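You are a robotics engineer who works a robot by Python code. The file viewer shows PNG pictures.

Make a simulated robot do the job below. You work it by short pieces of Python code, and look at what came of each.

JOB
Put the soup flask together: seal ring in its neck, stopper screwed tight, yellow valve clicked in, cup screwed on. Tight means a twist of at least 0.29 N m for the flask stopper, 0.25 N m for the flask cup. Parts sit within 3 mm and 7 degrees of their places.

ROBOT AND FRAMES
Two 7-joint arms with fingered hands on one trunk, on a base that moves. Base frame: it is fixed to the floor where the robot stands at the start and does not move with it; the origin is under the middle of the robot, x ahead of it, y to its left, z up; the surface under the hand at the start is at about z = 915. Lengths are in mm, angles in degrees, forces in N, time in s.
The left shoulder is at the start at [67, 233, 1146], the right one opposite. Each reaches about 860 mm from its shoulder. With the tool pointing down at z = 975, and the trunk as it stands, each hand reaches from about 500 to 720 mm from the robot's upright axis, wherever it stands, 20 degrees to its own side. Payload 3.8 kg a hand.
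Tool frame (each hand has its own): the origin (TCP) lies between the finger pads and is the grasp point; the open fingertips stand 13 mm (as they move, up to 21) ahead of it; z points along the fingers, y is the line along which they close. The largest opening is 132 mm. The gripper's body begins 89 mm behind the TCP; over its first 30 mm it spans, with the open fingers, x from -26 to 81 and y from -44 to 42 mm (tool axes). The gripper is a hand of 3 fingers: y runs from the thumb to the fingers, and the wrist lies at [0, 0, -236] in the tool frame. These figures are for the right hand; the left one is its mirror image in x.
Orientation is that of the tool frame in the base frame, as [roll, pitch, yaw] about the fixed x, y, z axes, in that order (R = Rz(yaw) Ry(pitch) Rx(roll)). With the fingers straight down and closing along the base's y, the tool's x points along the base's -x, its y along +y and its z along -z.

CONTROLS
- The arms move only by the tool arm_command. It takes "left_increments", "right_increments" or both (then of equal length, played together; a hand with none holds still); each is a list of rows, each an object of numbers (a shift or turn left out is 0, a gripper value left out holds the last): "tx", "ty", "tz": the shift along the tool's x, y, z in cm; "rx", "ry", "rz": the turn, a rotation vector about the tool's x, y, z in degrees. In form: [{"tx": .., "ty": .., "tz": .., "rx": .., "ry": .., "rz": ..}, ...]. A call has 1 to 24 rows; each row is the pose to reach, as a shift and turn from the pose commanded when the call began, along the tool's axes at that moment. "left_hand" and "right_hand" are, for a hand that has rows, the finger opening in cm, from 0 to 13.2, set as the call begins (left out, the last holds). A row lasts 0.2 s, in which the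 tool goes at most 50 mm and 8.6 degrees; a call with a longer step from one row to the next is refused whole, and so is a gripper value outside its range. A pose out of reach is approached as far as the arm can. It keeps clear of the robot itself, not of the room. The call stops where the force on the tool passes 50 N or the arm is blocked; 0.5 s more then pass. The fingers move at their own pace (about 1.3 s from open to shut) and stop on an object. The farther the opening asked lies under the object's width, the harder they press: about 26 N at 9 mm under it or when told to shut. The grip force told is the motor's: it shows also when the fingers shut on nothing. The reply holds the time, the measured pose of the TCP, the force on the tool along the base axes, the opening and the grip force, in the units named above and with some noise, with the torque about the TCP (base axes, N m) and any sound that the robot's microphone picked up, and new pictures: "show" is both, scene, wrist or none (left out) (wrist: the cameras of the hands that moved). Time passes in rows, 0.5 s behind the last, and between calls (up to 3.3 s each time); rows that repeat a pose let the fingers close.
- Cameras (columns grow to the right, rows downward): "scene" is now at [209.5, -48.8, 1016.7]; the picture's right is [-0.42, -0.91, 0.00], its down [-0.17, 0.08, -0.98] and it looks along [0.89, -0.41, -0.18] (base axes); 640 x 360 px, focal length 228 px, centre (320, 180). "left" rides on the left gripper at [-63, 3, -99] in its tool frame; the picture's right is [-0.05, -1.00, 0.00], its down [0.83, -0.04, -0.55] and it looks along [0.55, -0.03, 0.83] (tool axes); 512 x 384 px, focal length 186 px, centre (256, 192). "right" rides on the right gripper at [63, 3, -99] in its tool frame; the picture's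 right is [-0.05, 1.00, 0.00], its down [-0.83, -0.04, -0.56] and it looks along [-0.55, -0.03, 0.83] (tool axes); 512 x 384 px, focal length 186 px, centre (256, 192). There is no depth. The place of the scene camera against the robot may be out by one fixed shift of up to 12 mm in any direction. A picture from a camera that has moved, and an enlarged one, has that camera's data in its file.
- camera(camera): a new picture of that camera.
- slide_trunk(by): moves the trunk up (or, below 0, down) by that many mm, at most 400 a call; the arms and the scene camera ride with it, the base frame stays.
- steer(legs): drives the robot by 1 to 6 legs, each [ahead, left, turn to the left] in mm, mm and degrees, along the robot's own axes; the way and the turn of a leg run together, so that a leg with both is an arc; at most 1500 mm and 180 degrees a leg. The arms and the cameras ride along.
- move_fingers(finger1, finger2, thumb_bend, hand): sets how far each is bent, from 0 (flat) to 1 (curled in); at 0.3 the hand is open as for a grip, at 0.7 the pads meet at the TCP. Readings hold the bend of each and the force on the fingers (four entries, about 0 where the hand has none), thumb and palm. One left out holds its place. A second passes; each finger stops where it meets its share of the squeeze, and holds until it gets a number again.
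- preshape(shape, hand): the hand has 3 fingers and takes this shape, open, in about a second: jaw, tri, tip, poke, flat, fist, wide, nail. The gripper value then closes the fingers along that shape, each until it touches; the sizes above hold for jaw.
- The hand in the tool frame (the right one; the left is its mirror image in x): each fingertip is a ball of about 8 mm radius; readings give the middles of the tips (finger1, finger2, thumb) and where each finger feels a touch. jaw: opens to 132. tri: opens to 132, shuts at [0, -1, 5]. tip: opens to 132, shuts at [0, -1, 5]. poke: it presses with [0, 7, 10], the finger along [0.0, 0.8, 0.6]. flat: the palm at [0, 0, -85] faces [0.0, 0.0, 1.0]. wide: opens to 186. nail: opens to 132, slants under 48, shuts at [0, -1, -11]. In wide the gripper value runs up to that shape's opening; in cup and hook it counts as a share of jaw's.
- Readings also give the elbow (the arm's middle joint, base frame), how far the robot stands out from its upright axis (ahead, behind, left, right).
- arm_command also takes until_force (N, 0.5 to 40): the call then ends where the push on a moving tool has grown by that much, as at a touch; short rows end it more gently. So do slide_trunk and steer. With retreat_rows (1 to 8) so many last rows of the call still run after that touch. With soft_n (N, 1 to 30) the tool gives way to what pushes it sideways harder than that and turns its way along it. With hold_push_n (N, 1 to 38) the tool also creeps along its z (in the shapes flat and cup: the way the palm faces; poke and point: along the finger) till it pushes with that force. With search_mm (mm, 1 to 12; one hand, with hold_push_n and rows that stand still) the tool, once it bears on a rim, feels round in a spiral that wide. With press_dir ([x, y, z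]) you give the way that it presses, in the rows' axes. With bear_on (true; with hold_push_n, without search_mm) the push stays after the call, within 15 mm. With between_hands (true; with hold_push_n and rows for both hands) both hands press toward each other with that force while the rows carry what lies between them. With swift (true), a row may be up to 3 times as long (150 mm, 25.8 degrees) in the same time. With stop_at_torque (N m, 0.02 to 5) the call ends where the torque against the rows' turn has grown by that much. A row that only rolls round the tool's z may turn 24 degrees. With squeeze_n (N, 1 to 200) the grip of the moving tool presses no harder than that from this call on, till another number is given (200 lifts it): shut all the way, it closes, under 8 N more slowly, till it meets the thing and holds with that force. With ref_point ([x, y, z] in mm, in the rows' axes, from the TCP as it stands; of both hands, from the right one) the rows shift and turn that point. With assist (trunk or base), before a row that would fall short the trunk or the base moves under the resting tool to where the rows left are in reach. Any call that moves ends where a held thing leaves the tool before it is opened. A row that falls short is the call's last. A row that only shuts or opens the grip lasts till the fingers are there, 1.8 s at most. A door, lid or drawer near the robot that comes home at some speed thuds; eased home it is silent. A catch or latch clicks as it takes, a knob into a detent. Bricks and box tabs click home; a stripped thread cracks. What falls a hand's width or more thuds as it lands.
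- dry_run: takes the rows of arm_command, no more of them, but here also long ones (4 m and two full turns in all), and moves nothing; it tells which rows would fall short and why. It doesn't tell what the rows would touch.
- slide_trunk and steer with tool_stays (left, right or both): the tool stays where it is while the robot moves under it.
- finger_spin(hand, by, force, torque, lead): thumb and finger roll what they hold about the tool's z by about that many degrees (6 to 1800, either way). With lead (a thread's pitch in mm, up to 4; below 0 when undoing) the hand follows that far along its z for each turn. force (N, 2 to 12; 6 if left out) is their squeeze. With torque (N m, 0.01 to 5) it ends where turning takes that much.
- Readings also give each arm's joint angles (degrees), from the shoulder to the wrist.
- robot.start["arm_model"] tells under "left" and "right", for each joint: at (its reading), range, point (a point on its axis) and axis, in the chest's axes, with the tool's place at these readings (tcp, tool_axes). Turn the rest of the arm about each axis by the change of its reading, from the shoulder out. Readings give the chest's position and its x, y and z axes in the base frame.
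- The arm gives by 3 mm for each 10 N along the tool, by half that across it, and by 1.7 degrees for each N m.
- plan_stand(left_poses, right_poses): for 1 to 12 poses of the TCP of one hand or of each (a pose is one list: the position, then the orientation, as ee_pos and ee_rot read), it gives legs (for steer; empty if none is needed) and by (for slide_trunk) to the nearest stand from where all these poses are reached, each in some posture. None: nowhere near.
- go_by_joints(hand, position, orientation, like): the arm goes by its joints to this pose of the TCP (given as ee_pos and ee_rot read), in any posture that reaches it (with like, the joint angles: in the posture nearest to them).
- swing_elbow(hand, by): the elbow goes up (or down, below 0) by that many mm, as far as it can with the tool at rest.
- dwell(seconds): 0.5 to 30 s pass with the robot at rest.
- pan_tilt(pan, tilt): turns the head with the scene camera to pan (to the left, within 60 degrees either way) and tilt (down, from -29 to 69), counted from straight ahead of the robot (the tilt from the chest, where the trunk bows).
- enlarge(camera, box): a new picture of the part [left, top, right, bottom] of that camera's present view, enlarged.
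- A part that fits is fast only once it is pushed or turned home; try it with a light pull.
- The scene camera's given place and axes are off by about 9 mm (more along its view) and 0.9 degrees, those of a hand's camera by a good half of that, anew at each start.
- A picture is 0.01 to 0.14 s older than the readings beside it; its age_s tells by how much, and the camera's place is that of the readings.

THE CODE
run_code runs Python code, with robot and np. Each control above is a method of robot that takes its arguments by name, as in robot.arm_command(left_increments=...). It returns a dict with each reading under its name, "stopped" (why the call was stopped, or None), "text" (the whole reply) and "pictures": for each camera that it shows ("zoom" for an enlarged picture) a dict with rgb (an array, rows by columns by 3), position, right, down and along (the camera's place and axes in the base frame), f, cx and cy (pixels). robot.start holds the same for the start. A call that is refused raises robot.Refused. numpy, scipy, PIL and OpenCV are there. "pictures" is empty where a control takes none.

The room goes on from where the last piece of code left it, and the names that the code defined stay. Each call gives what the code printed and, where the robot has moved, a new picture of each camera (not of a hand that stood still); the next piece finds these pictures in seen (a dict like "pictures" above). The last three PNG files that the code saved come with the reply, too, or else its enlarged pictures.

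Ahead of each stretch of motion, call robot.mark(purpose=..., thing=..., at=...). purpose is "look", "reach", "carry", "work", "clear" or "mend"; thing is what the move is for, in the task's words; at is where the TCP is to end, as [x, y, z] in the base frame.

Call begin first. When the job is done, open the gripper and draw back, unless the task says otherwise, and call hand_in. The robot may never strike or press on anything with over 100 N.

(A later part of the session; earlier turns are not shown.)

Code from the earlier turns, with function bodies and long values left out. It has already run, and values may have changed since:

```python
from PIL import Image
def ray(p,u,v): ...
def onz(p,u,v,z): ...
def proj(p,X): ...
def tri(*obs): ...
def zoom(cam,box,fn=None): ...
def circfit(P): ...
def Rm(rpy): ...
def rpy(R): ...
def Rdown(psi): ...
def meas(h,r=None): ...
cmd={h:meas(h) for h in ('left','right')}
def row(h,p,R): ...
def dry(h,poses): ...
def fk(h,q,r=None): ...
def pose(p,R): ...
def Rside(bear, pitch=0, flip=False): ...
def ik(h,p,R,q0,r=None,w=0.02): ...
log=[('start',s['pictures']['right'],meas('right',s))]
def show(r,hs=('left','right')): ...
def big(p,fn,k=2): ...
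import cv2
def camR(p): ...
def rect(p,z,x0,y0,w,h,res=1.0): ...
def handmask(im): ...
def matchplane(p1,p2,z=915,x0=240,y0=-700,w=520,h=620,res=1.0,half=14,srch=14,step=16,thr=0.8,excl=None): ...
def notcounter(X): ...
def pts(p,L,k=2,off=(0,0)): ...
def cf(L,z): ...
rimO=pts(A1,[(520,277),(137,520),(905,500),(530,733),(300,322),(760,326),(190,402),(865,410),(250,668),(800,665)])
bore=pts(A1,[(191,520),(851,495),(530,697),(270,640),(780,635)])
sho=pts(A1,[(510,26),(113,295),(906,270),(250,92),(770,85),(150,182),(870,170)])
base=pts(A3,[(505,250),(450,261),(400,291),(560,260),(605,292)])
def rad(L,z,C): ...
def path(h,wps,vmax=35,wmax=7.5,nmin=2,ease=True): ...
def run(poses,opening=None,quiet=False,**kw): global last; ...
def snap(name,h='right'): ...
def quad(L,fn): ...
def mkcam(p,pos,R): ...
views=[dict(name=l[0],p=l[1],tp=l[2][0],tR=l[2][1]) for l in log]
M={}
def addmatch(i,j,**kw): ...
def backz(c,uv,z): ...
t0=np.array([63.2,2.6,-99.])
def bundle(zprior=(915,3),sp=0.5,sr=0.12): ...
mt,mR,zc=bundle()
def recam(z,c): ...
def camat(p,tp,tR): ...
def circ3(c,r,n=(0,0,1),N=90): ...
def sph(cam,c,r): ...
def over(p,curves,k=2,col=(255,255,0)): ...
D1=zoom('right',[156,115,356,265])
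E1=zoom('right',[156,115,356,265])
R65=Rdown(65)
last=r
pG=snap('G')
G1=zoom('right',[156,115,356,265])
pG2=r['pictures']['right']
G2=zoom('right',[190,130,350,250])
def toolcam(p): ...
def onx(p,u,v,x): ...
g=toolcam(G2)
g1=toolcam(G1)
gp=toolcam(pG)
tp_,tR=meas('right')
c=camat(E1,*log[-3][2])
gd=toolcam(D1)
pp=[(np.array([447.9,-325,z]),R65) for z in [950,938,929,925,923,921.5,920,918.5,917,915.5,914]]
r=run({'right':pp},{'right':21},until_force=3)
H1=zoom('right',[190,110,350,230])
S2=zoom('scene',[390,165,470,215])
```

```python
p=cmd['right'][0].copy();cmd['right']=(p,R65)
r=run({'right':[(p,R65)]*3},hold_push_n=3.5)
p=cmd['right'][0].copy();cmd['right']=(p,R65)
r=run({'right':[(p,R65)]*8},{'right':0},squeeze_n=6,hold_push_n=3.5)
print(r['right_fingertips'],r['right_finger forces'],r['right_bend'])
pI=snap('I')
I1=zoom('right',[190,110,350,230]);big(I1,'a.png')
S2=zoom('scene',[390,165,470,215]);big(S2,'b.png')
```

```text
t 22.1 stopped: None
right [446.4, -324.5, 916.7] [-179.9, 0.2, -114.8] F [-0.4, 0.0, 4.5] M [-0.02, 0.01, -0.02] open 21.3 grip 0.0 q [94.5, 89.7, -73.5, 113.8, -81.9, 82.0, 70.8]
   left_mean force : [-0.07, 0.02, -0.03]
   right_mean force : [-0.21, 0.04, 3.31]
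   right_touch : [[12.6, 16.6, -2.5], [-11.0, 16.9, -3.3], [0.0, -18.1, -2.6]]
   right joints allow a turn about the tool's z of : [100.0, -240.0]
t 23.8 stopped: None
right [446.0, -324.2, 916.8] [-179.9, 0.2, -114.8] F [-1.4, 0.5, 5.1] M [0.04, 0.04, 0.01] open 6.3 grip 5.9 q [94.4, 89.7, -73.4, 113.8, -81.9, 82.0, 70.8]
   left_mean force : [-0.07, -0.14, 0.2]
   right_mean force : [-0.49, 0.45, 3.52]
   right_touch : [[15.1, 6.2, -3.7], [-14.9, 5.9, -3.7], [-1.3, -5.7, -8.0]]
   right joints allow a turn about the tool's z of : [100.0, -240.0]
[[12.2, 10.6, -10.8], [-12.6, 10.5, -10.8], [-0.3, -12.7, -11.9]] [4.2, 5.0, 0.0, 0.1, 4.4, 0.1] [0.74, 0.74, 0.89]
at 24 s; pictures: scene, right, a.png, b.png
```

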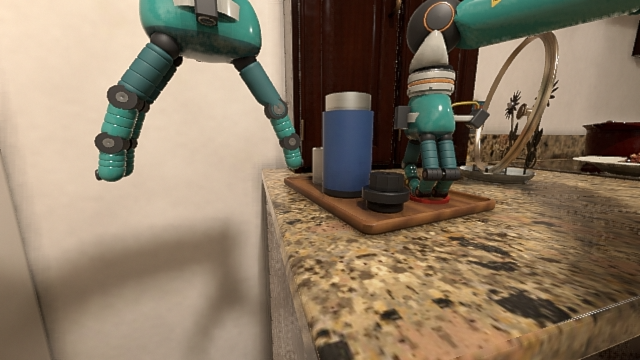

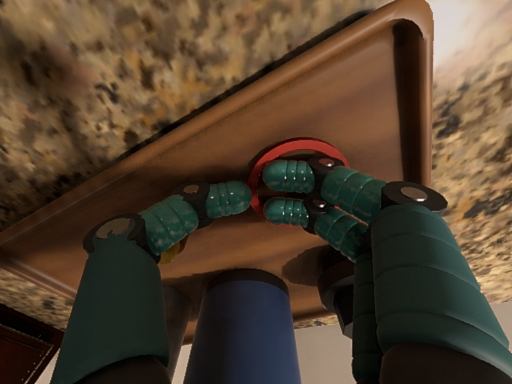

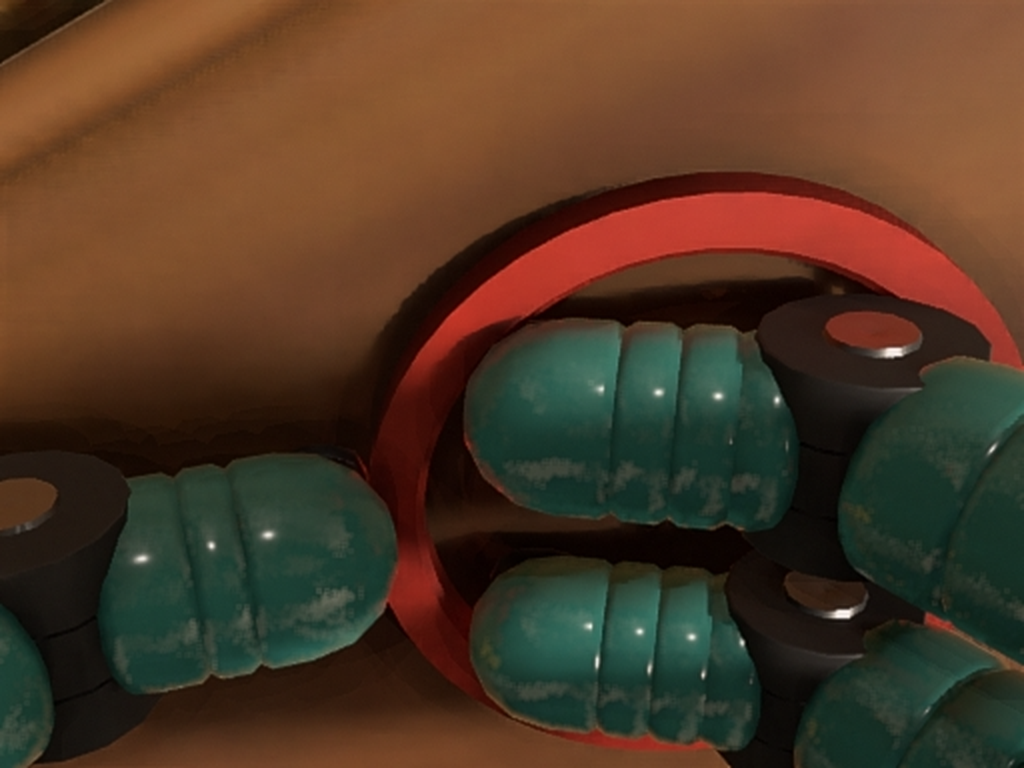

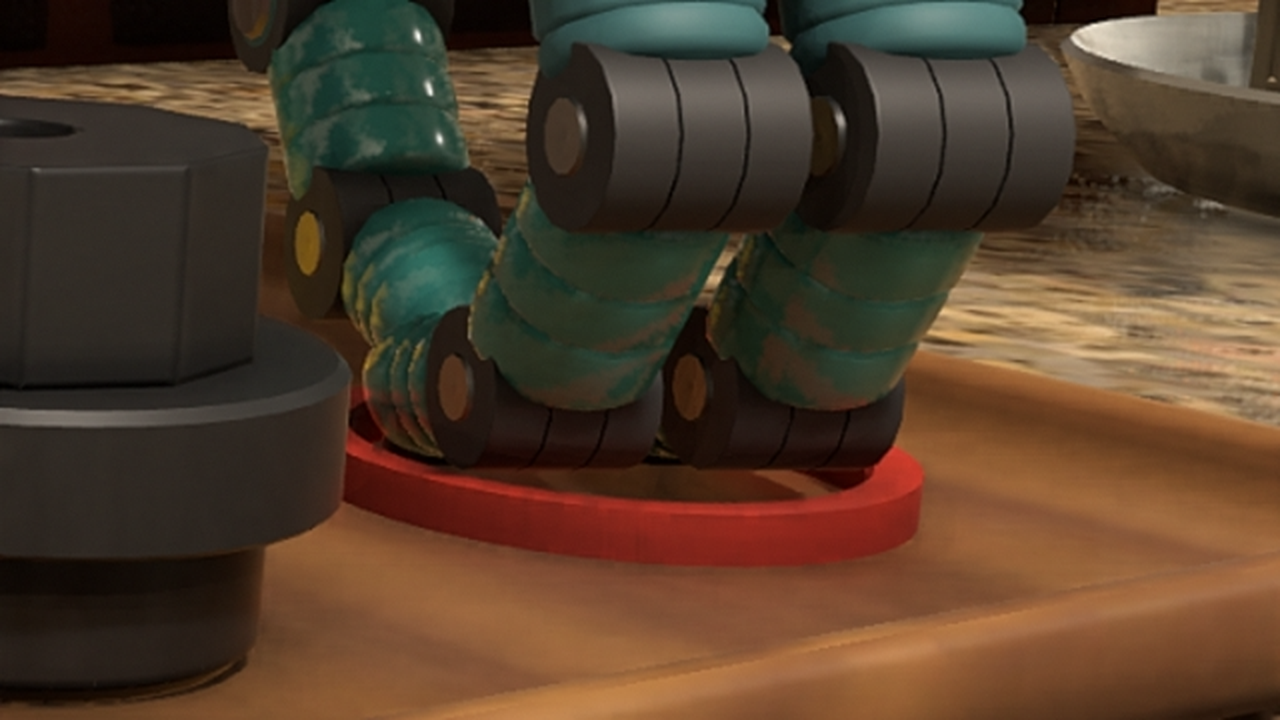

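```python
robot.mark(purpose='carry',thing='seal ring',at=[530,-236,1066])
p=cmd['right'][0].copy();cmd['right']=(p,R65)
r=run({'right':[(p+[0,0,dz],R65) for dz in (4,12,20,26)]})
print(r['right_fingertips'],r['right_finger forces'],r['right_bend'])
pJ=snap('J')
J1=zoom('right',[210,110,370,230]);big(J1,'a.png')
S2=zoom('scene',[390,150,470,200]);big(S2,'b.png')
```

```text
t 25.1 stopped: None
right [445.4, -325.8, 941.8] [-179.9, 0.1, -114.8] F [0.3, -0.2, 0.2] M [0.0, -0.01, 0.02] open 3.9 grip 5.9 q [96.5, 90.5, -71.6, 113.5, -79.7, 85.2, 70.4]
   right joints allow a turn about the tool's z of : [100.0, -240.0]
[[11.9, 7.8, -11.6], [-12.2, 7.3, -12.6], [0.1, -10.1, -13.4]] [0.1, 0.0, 0.1, 0.1, 0.0, 0.0] [0.75, 0.75, 0.9]
at 25 s; pictures: scene, right, a.png, b.png
```

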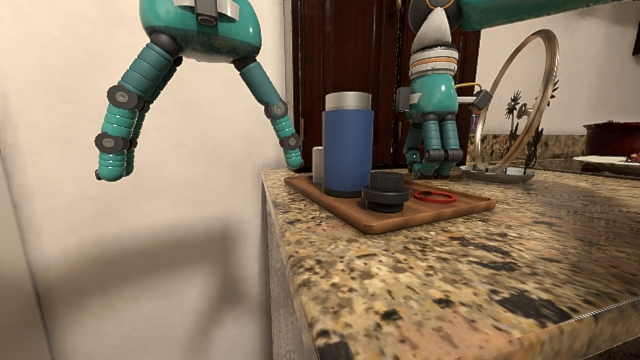

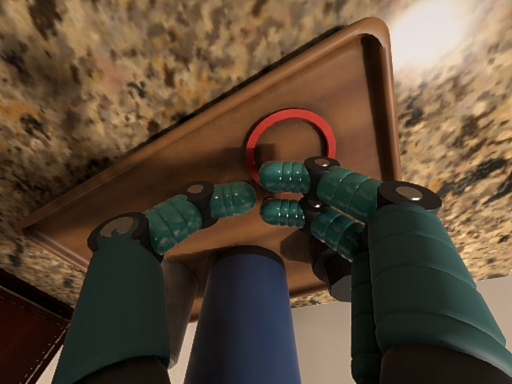

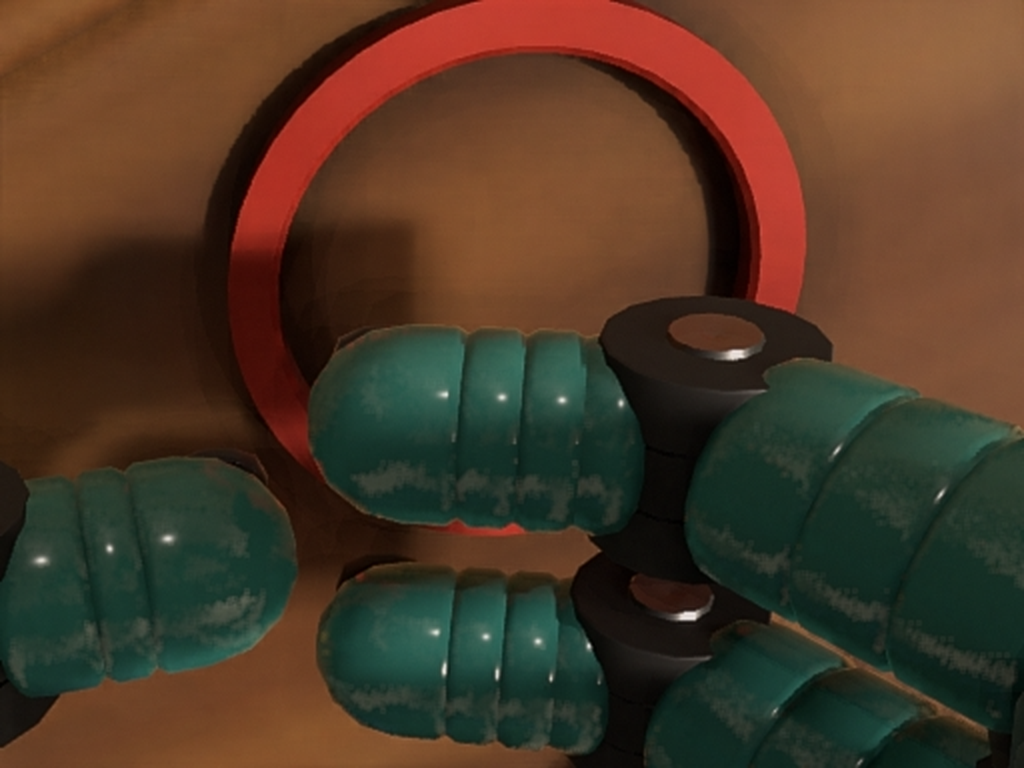

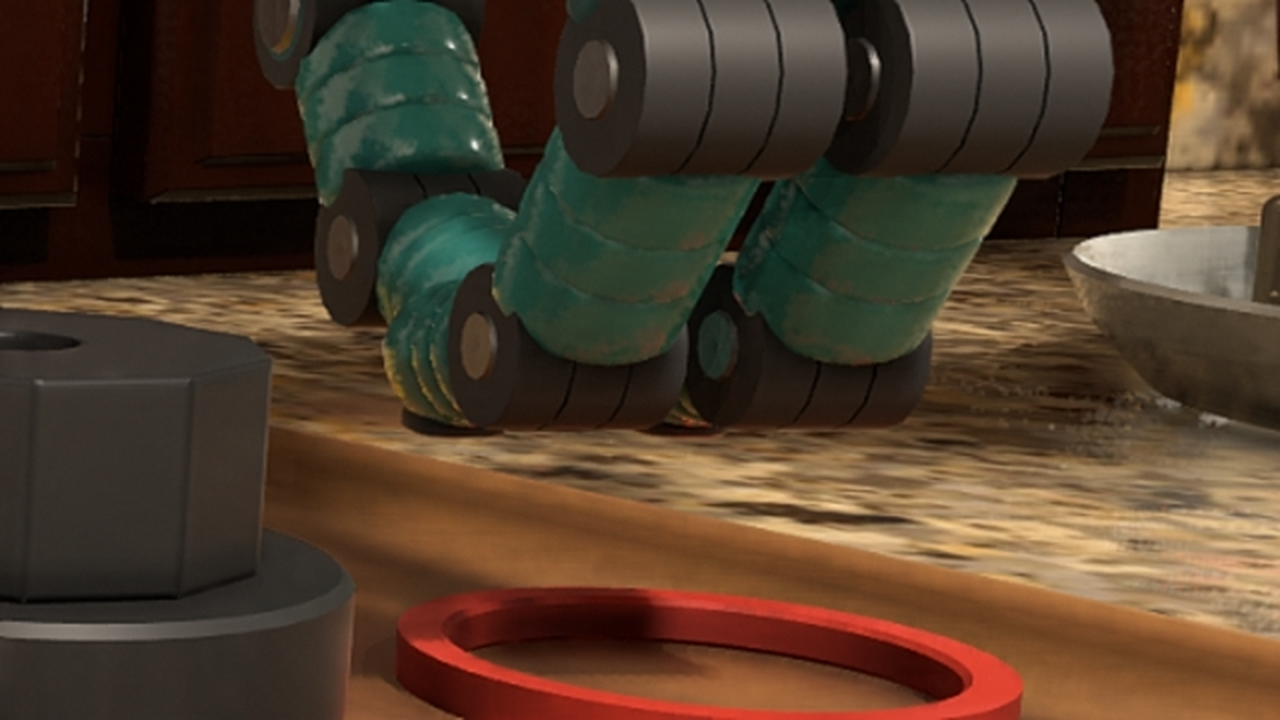

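```python
def redfit(p,z,c0,r0,rin=None,show_=False):
    """fit outer top edge of the red ring on plane z by radial scans (far half and sides only see the top edge)"""
    im=p['rgb'].astype(float);red=(im[...,0]-1.9*im[...,1]).astype(np.float32)
    P=[];Q=[]
    for a in np.radians(np.arange(0,360,5)):
        d=np.array([np.cos(a),np.sin(a),0]);rr=np.arange(r0-14,r0+12,0.05);X=np.r_[c0,z]+rr[:,None]*d
        uv=proj(p,X).astype(np.float32)-0.5
        if uv.min()<0 or uv[:,0].max()>im.shape[1]-1 or uv[:,1].max()>im.shape[0]-1: continue
        v=cv2.remap(red,uv[None,:,0],uv[None,:,1],cv2.INTER_LINEAR)[0]
        if v.max()<30: continue
        k=np.where(v>0.5*v.max())[0];w=(k[-1]-k[0])*0.05
        view=np.r_[c0,z]+r0*d-p['position']
        if w<4: continue
        (P if view[:2]@d[:2]>0 else Q).append(X[k[-1]] if view[:2]@d[:2]>0 else X[k[0]])
    return P,Q
J2=zoom('right',[225,95,355,205]);big(J2,'a.png')
tp_,tR=meas('right');c=camat(J1,tp_,tR)
for z in (926,928):
    print(z,cf(pts(c,[(229,290),(806,235),(262,172),(340,70),(420,14),(680,24),(770,112),(250,395),(480,535)]),z),cf(pts(c,[(278,285),(535,46),(762,235),(350,125),(700,102)]),z))
# ring top and floor height from touches: refit the mount with all resting views
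for l in log[3:]:
    if l[0] in 'CDFHJ': views.append(dict(name=l[0],p=l[1],tp=l[2][0],tR=l[2][1]));views[-1]['c']=camat(l[1],*l[2])
for i in range(len(views)):
    for j in range(max(i+1,3),len(views)): addmatch(i,j,step=12,srch=6,thr=0.85)
print({k:len(v[0]) for k,v in M.items()})
mt,mR,zc=bundle(zprior=(915,1.5))
```

```text
926 (array([ 422.8, -325.7]), np.float64(28.5), array([-0. , -0.1, -0.4, -0.1,  0.4,  0.1, -0.1,  0.2,  0.1])) (array([ 422.4, -325.9]), np.float64(23.9), array([-0. , -0.1, -0. ,  0.1,  0.1]))
928 (array([ 422.7, -326.7]), np.float64(27.9), array([-0. , -0.1, -0.4, -0.1,  0.4,  0.1, -0.1,  0.2,  0.1])) (array([ 422.3, -326.9]), np.float64(23.5), array([-0. , -0.1, -0. ,  0.1,  0.1]))
{(0, 1): 174, (0, 2): 13, (1, 2): 23, (0, 3): 3, (0, 4): 8, (0, 5): 23, (0, 6): 0, (0, 7): 10, (1, 3): 2, (1, 4): 6, (1, 5): 36, (1, 6): 0, (1, 7): 14, (2, 3): 3, (2, 4): 6, (2, 5): 39, (2, 6): 0, (2, 7): 8, (3, 4): 20, (3, 5): 6, (3, 6): 1, (3, 7): 3, (4, 5): 11, (4, 6): 1, (4, 7): 4, (5, 6): 0, (5, 7): 15, (6, 7): 1}
mount [ 58.     1.33 -95.4 ] drot [-0.05 -0.16 -0.23] z 915.49 sd [0.96 0.63 1.5  0.08 0.23 0.31 1.41] rms px 0.192
[[-0.33 -0.03  0.08 -0.01 -0.11  0.04]
 [ 0.63 -0.21  0.31  0.09 -0.1  -0.1 ]
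 [ 0.28 -0.16 -1.25 -0.    0.01 -0.03]
 [-0.51 -0.42 -0.12  0.01  0.05  0.01]
 [-0.36 -0.63  0.35 -0.04  0.01  0.02]
 [-1.17  0.45 -0.27 -0.11 -0.01  0.04]
 [ 0.6   0.03  0.41 -0.03 -0.02  0.06]
 [ 0.85  0.97  0.43 -0.06  0.05 -0.03]]
at 25 s; pictures: a.png
```

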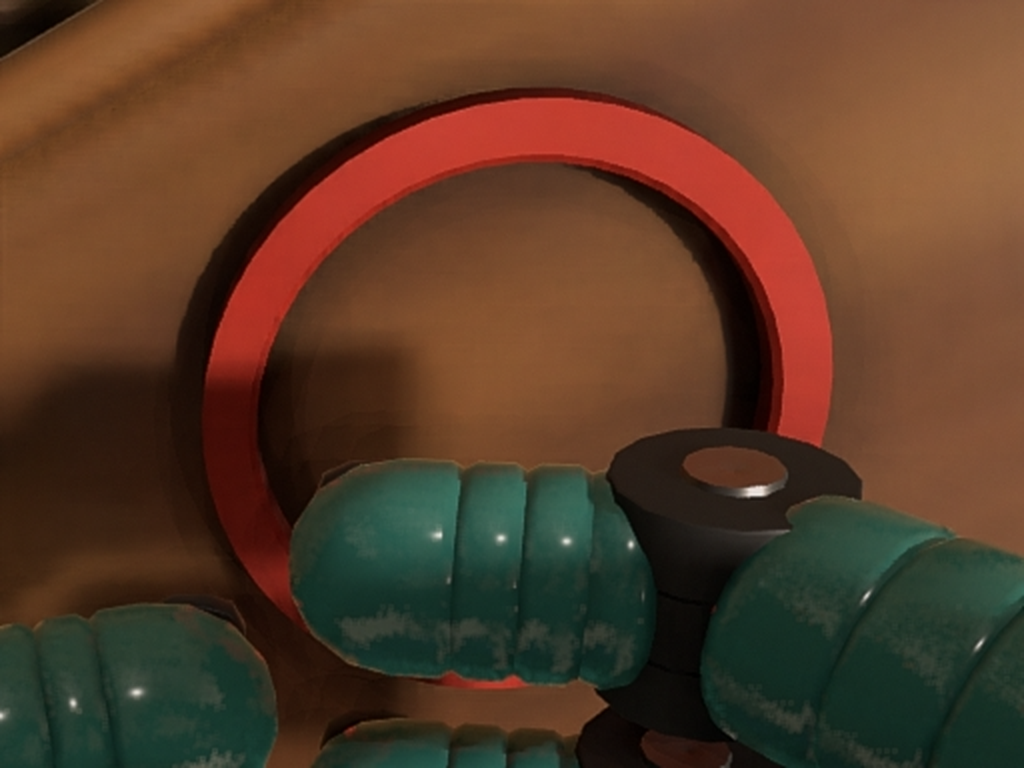

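```python
robot.mark(purpose='mend',thing='seal ring',at=[423.2,-326.1,919])
r=run({'right':path('right',[([423.2,-326.1,943],R65)],vmax=5)},{'right':55})
print(r['right_fingertips'],r['right_finger forces'],r['right_bend'])
pK=snap('K')
K1=zoom('right',[156,105,356,255]);big(K1,'a.png')
S2=zoom('scene',[390,155,480,210]);big(S2,'b.png')
```

```text
t 26.6 stopped: None
right [424.6, -326.9, 943.0] [-179.8, 0.2, -114.8] F [-0.6, 0.7, 0.5] M [-0.02, -0.01, 0.0] open 54.6 grip 0.1 q [95.6, 93.9, -71.0, 118.4, -79.2, 84.3, 71.9]
   right joints allow a turn about the tool's z of : [100.0, -240.0]
[[12.8, 34.7, -6.6], [-11.9, 35.3, -5.4], [-0.5, -37.0, -6.9]] [0.0, 0.1, 0.0, 0.0, 0.0, 0.0] [0.56, 0.56, 0.42]
at 27 s; pictures: scene, right, a.png, b.png
```

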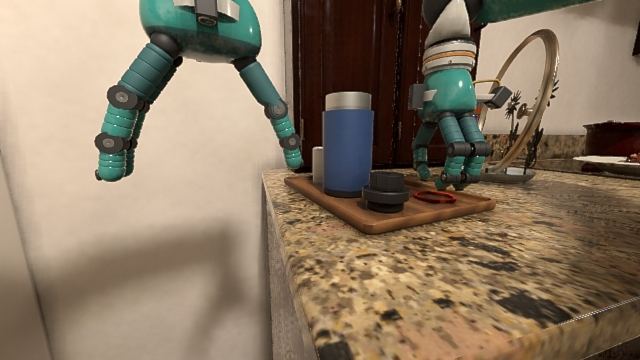

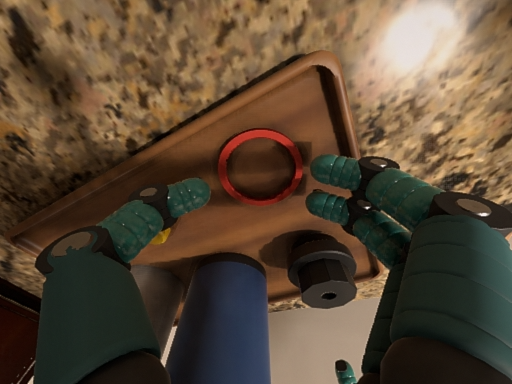

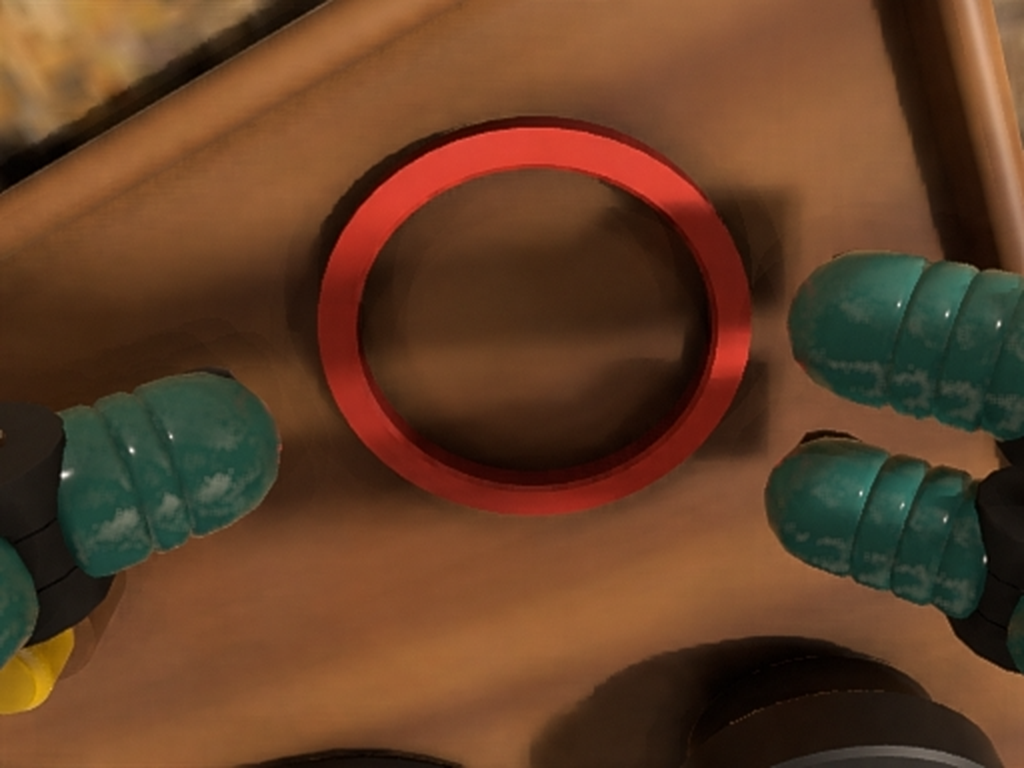

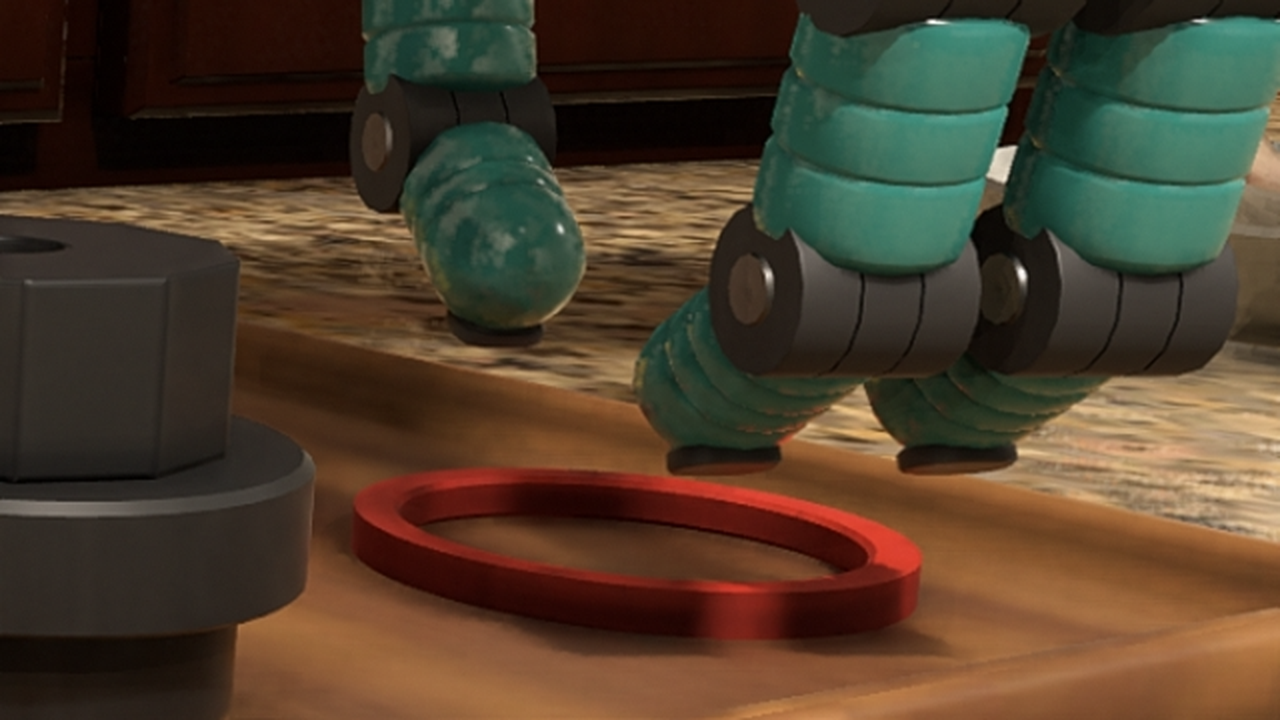

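```python
g=toolcam(K1)
L=pts(g,[(535,127),(319,325),(751,320),(535,515),(381,185),(688,183),(380,460),(690,457)])
Li=pts(g,[(535,164),(357,325),(718,320),(535,491)])
for z in (15,16.5,18): print(z,cf(L,z),cf(Li,z)[:2])
over(g,[sph(g,t,8) for t in last['right_fingertips']]).save('a.png')
print('hub',onx(toolcam(pK),380,162,22.5),onx(toolcam(pK),148,194,10))
print(cmd['right'][0],meas('right')[0],fk('right',last['right_joint angles'])[0],pK['position']-meas('right')[1]@t0)
```

```text
15 (array([-0.5,  0.7]), np.float64(28.1), array([ 0. , -0.1, -0.1, -0.1,  0.1, -0. ,  0.1,  0.2])) (array([-0.4,  1.1]), np.float64(23.6))
16.5 (array([-1.3,  0.7]), np.float64(28.5), array([ 0. , -0.1, -0.1, -0.1,  0.1, -0. ,  0.1,  0.2])) (array([-1.2,  1.1]), np.float64(23.9))
18 (array([-2.1,  0.7]), np.float64(28.9), array([ 0. , -0.1, -0.1, -0.1,  0.1, -0. ,  0.1,  0.2])) (array([-2. ,  1.1]), np.float64(24.2))
hub [ 22.5         51.18539682 -23.51699636] [ 10.         -53.61117727 -21.89875277]
[ 423.2 -326.1  943. ] [ 424.6 -326.9  943. ] [ 424.608786   -325.26414577  944.13976689] [ 423.52805968 -326.05065952  943.33089109]
at 27 s; pictures: a.png
```

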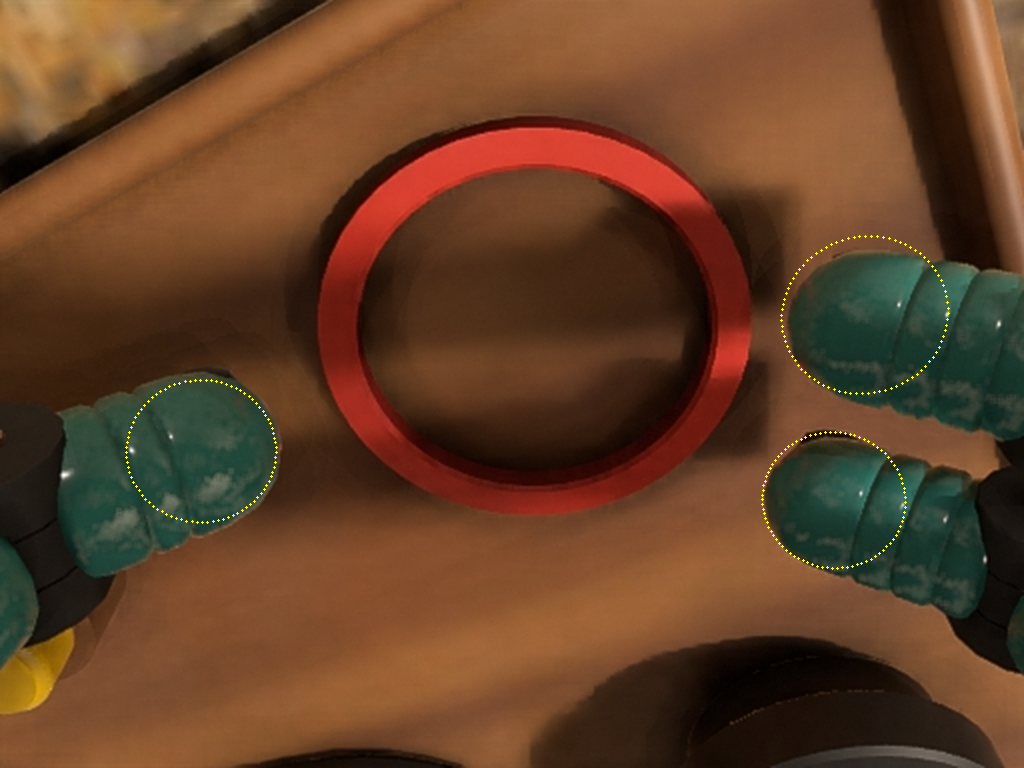

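```python
p=cmd['right'][0]+R65@np.array([-0.9,0.7,0])
pp=[(np.array([p[0],p[1],z]),R65) for z in [939,935,931,928,926,924.5,923,921.5,920,918.5,917,915.5]]
r=run({'right':pp},{'right':51.6},until_force=4)
p=cmd['right'][0].copy();cmd['right']=(p,R65)
r=run({'right':[(p,R65)]*3},hold_push_n=5)
print(r['right_fingertips'],r['right_finger forces'],r['right_bend'])
pL=snap('L')
L1=zoom('right',[156,105,356,255]);big(L1,'a.png')
S2=zoom('scene',[395,170,475,215]);big(S2,'b.png')
```

```text
t 29.2 stopped: stopped in row 10 (right hand): the force on the tool changed by as much as was asked; the commanded pose now lies on the row's line, as far along as the tool got
right [424.0, -325.6, 921.0] [-179.9, 0.1, -114.8] F [0.3, 0.2, 1.1] M [0.01, 0.0, 0.02] open 51.1 grip 0.1 q [93.2, 93.1, -71.9, 118.9, -81.4, 81.8, 72.5]
   right_touch : [None, None, [0.6, -28.3, -3.7]]
   right joints allow a turn about the tool's z of : [100.0, -240.0]
   stopped in row 10 (right hand) : the force on the tool changed by as much as was asked; the commanded pose now lies on the row's line, as far along as the tool got
t 29.9 stopped: None
right [423.9, -325.5, 920.7] [-179.9, 0.2, -114.8] F [-0.7, -0.4, 4.5] M [-0.01, 0.05, -0.02] open 51.2 grip 0.1 q [93.1, 93.1, -71.9, 118.9, -81.4, 81.7, 72.5]
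   left_mean force : [-0.06, 0.03, -0.15]
   right_mean force : [-0.45, -0.4, 3.36]
   right_touch : [[12.1, 30.2, 0.3], [-9.7, 30.3, -0.7], [0.6, -30.4, -1.2]]
   right joints allow a turn about the tool's z of : [100.0, -240.0]
[[12.1, 34.1, -8.1], [-12.3, 34.1, -9.6], [0.0, -34.7, -9.0]] [1.7, 1.8, 0.0, 0.0, 1.3, 0.1] [0.57, 0.57, 0.42]
at 30 s; pictures: scene, right, a.png, b.png
```

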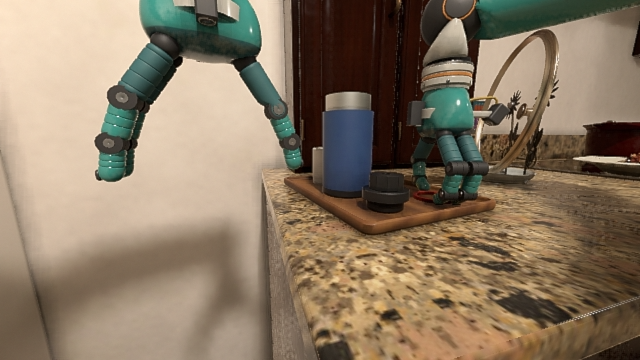

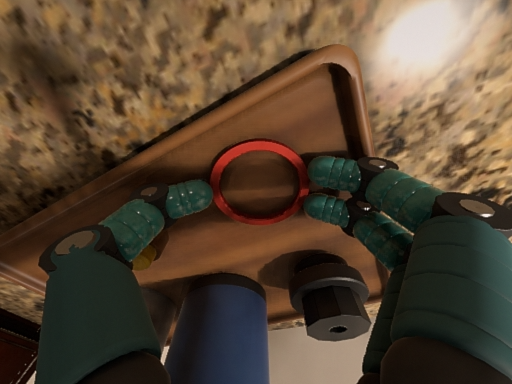

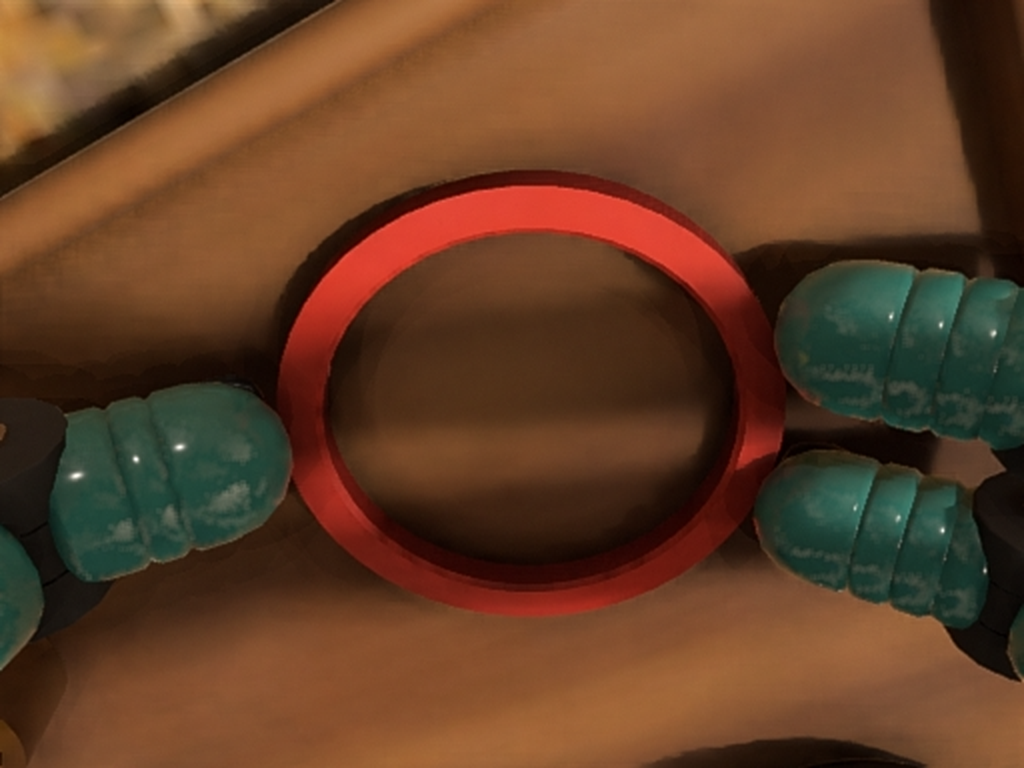

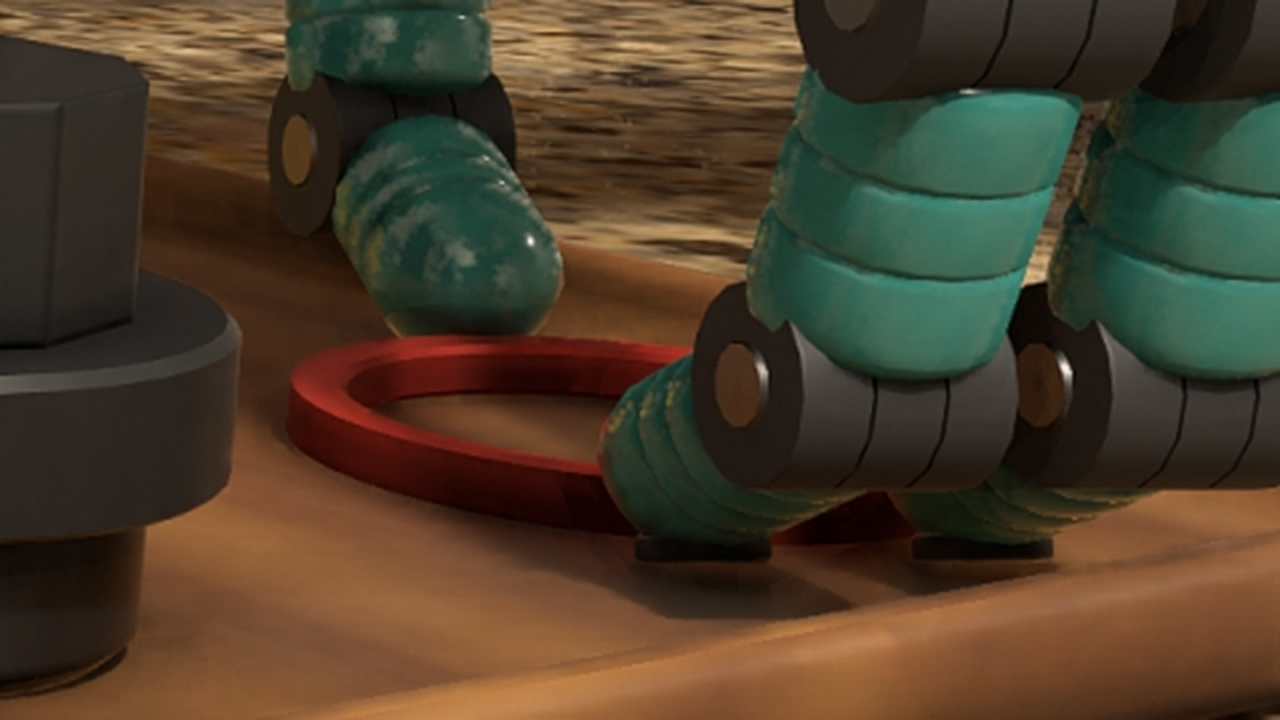

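```python
p=cmd['right'][0].copy();cmd['right']=(p,R65)
r=run({'right':[(p,R65)]*6},{'right':0},squeeze_n=6,hold_push_n=5)
print(r['right_fingertips'],r['right_finger forces'],r['right_bend'])
pM=snap('M')
M1=zoom('right',[156,105,356,255]);big(M1,'a.png')
S2=zoom('scene',[395,170,475,215]);big(S2,'b.png')
```

```text
t 31.3 stopped: None
right [423.6, -324.7, 918.7] [-179.8, 0.2, -114.8] F [0.5, -0.6, 5.0] M [-0.02, 0.02, 0.05] open 49.3 grip 4.5 q [92.9, 93.1, -72.0, 119.0, -81.7, 81.5, 72.6]
   left_mean force : [-0.11, -0.08, -0.04]
   right_mean force : [-0.45, -0.25, 3.88]
   right_touch : [[10.6, 26.9, -5.1], [-9.6, 26.6, -5.9], [-0.3, -27.0, -6.5]]
   right joints allow a turn about the tool's z of : [100.0, -240.0]
[[12.1, 31.5, -10.1], [-12.3, 32.4, -9.6], [-0.1, -33.6, -11.7]] [2.4, 3.0, 0.1, 0.0, 4.9, 0.0] [0.59, 0.59, 0.42]
at 31 s; pictures: scene, a.png, b.png
```

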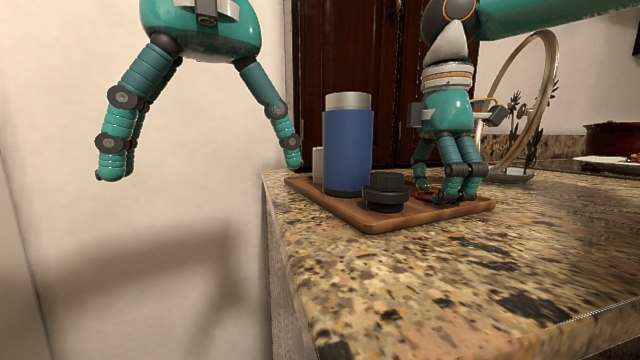

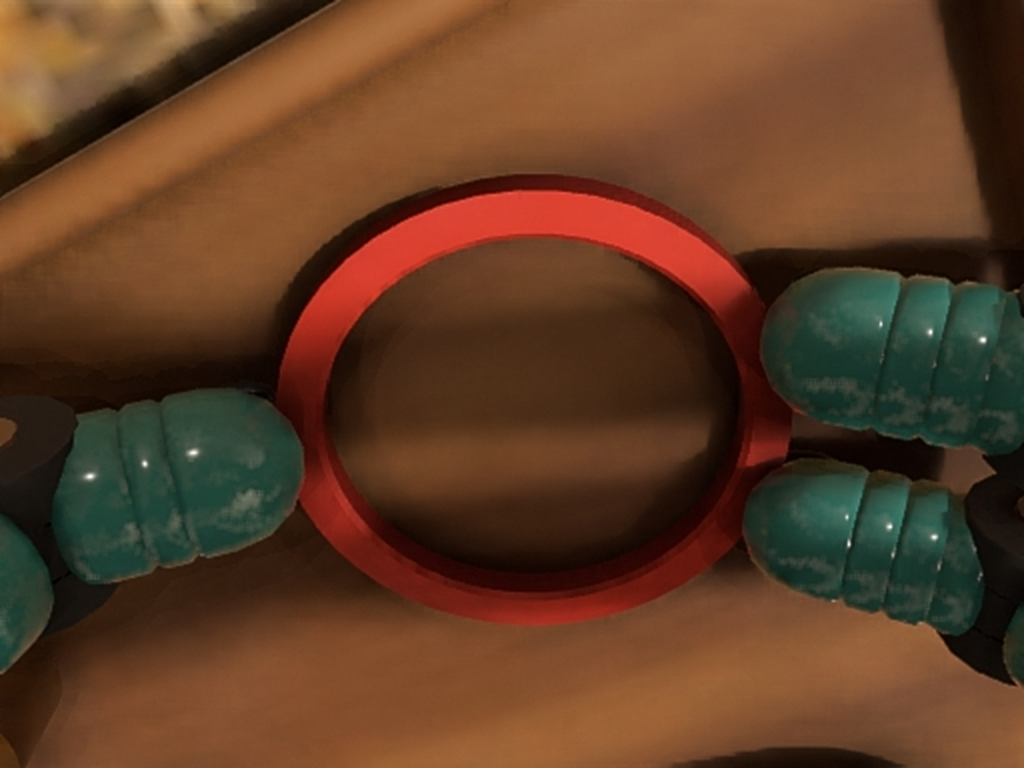

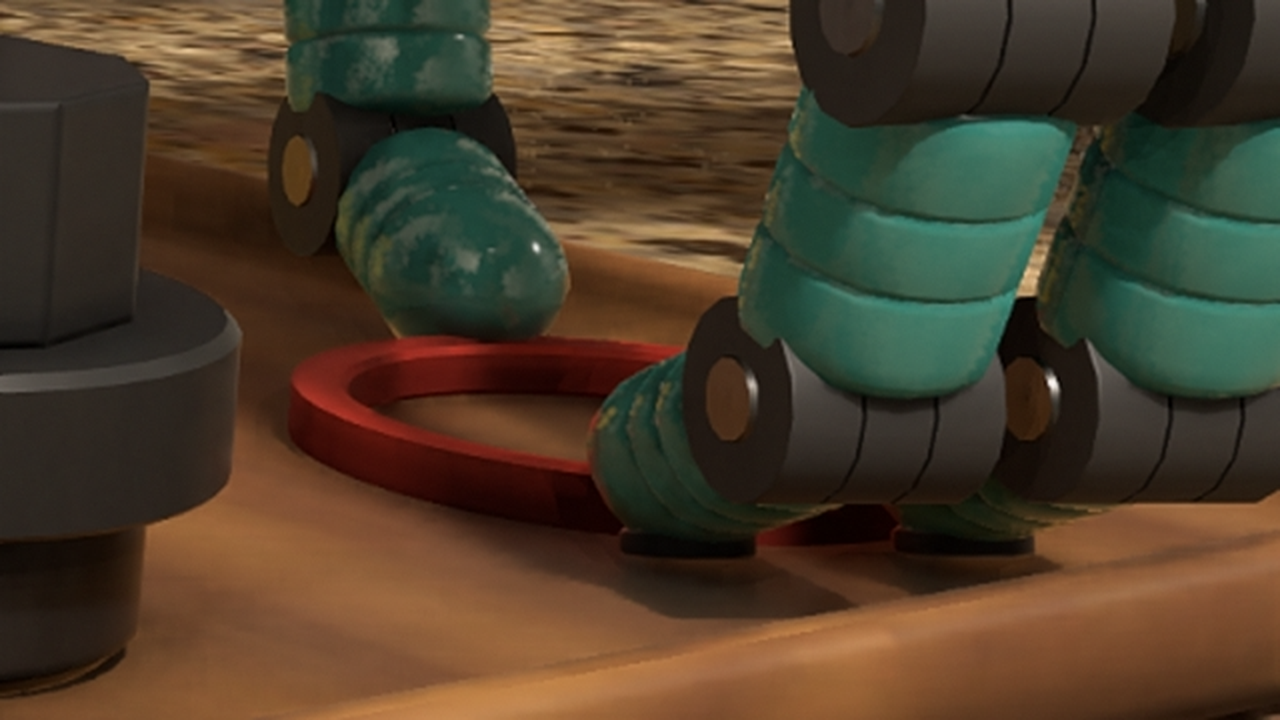

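```python
robot.mark(purpose='carry',thing='seal ring',at=[511,-226,1068])
p=cmd['right'][0].copy();cmd['right']=(p,R65)
r=run({'right':[(p+[0,0,dz],R65) for dz in (3,8,14,18)]})
print(r['right_fingertips'],r['right_finger forces'],r['right_bend'])
pN=snap('N')
N1=zoom('right',[156,105,356,255]);big(N1,'a.png')
S2=zoom('scene',[395,155,475,205]);big(S2,'b.png')
```

```text
t 32.5 stopped: None
right [423.3, -325.5, 936.4] [-179.9, 0.2, -114.8] F [0.5, -0.7, 0.4] M [-0.02, -0.01, 0.0] open 49.9 grip 5.3 q [94.3, 93.6, -70.7, 118.6, -80.0, 83.6, 72.3]
   right_touch : [[6.8, 27.8, -2.8], [-8.5, 27.8, -3.4], [2.0, -26.9, -3.8]]
   right joints allow a turn about the tool's z of : [100.0, -240.0]
[[12.1, 31.5, -10.1], [-12.3, 32.4, -9.6], [-0.1, -33.6, -11.7]] [2.1, 2.0, 0.0, 0.0, 4.1, 0.0] [0.59, 0.59, 0.42]
at 33 s; pictures: scene, right, a.png, b.png
```

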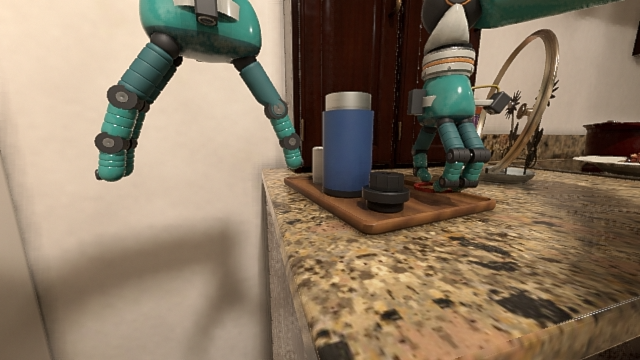

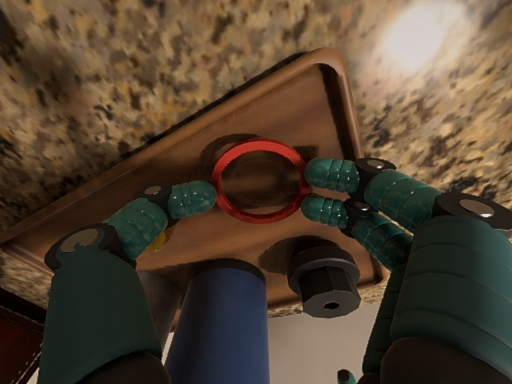

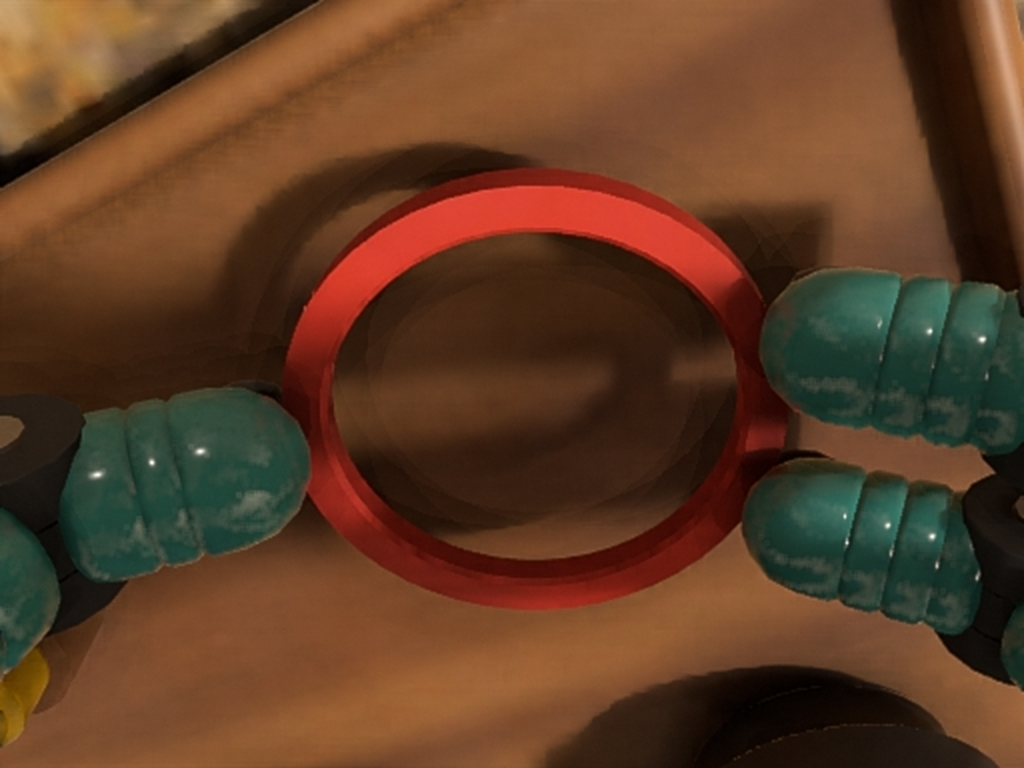

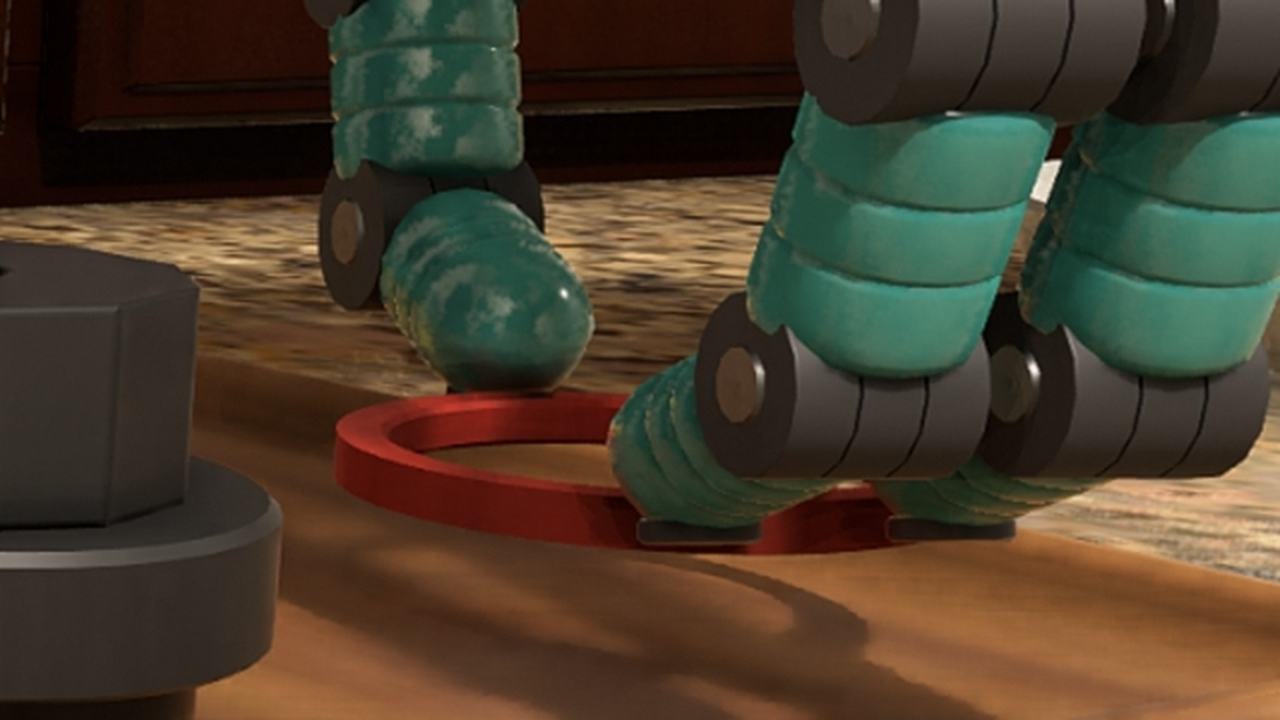

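```python
def ringtool(p):
    g=toolcam(p);im=p['rgb'].astype(float);red=(im[...,0]-1.9*im[...,1])
    m=red>25;ys,xs=np.nonzero(m);return xs.mean().round(2),ys.mean().round(2),m.sum()
print(ringtool(M1),ringtool(N1))
r=robot.dwell(seconds=1.0);last=r;show(r,('right',))
N2=zoom('right',[156,105,356,255]);print(ringtool(N2))
cA=views[1]['c']
def rc(L,c): return [(recam(p,c),u,v) for p,u,v in L]
for zt in (919.5,921,922.5): print('base',zt,cf(rc(base,cA),zt)[:2])
for z in (1042,1045,1048): print('shoulder',z,cf(rc(sho,cA),z)[:2])
for z in (1064,1067,1070): print('rim',z,cf(rc(rimO,cA),z)[:2],cf(rc(bore,cA),z-1)[:2])
N3=zoom('right',[185,240,285,315]);big(N3,'a.png')
```

```text
(np.float64(262.82), np.float64(195.22), np.int64(17215)) (np.float64(264.03), np.float64(189.11), np.int64(17120))
t 33.5 stopped: None
right [423.4, -325.4, 936.1] [-179.9, 0.1, -114.8] F [0.0, -1.2, 0.5] M [-0.03, 0.0, 0.0] open 49.3 grip 6.0 q [94.3, 93.5, -70.7, 118.6, -80.0, 83.6, 72.3]
   left_mean force : [0.24, -0.15, -0.08]
   right_mean force : [0.22, -0.32, -0.16]
   right_touch : [[7.3, 27.8, -3.8], [-7.9, 28.1, -2.8], [2.2, -27.4, -2.8]]
(np.float64(263.98), np.float64(189.07), np.int64(17099))
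base 919.5 (array([ 511.7, -224.8]), np.float64(39.7))
base 921 (array([ 511. , -225.6]), np.float64(39.5))
base 922.5 (array([ 510.2, -226.3]), np.float64(39.2))
shoulder 1042 (array([ 513.4, -222.8]), np.float64(39.5))
shoulder 1045 (array([ 510.7, -225.6]), np.float64(38.6))
shoulder 1048 (array([ 508. , -228.3]), np.float64(37.8))
rim 1064 (array([ 515.6, -220.4]), np.float64(35.3)) (array([ 515.7, -220. ]), np.float64(30.9))
rim 1067 (array([ 512.3, -223.7]), np.float64(34.5)) (array([ 512.5, -223.3]), np.float64(30.1))
rim 1070 (array([ 509.1, -227. ]), np.float64(33.6)) (array([ 509.3, -226.6]), np.float64(29.3))
at 34 s; pictures: scene, a.png
```

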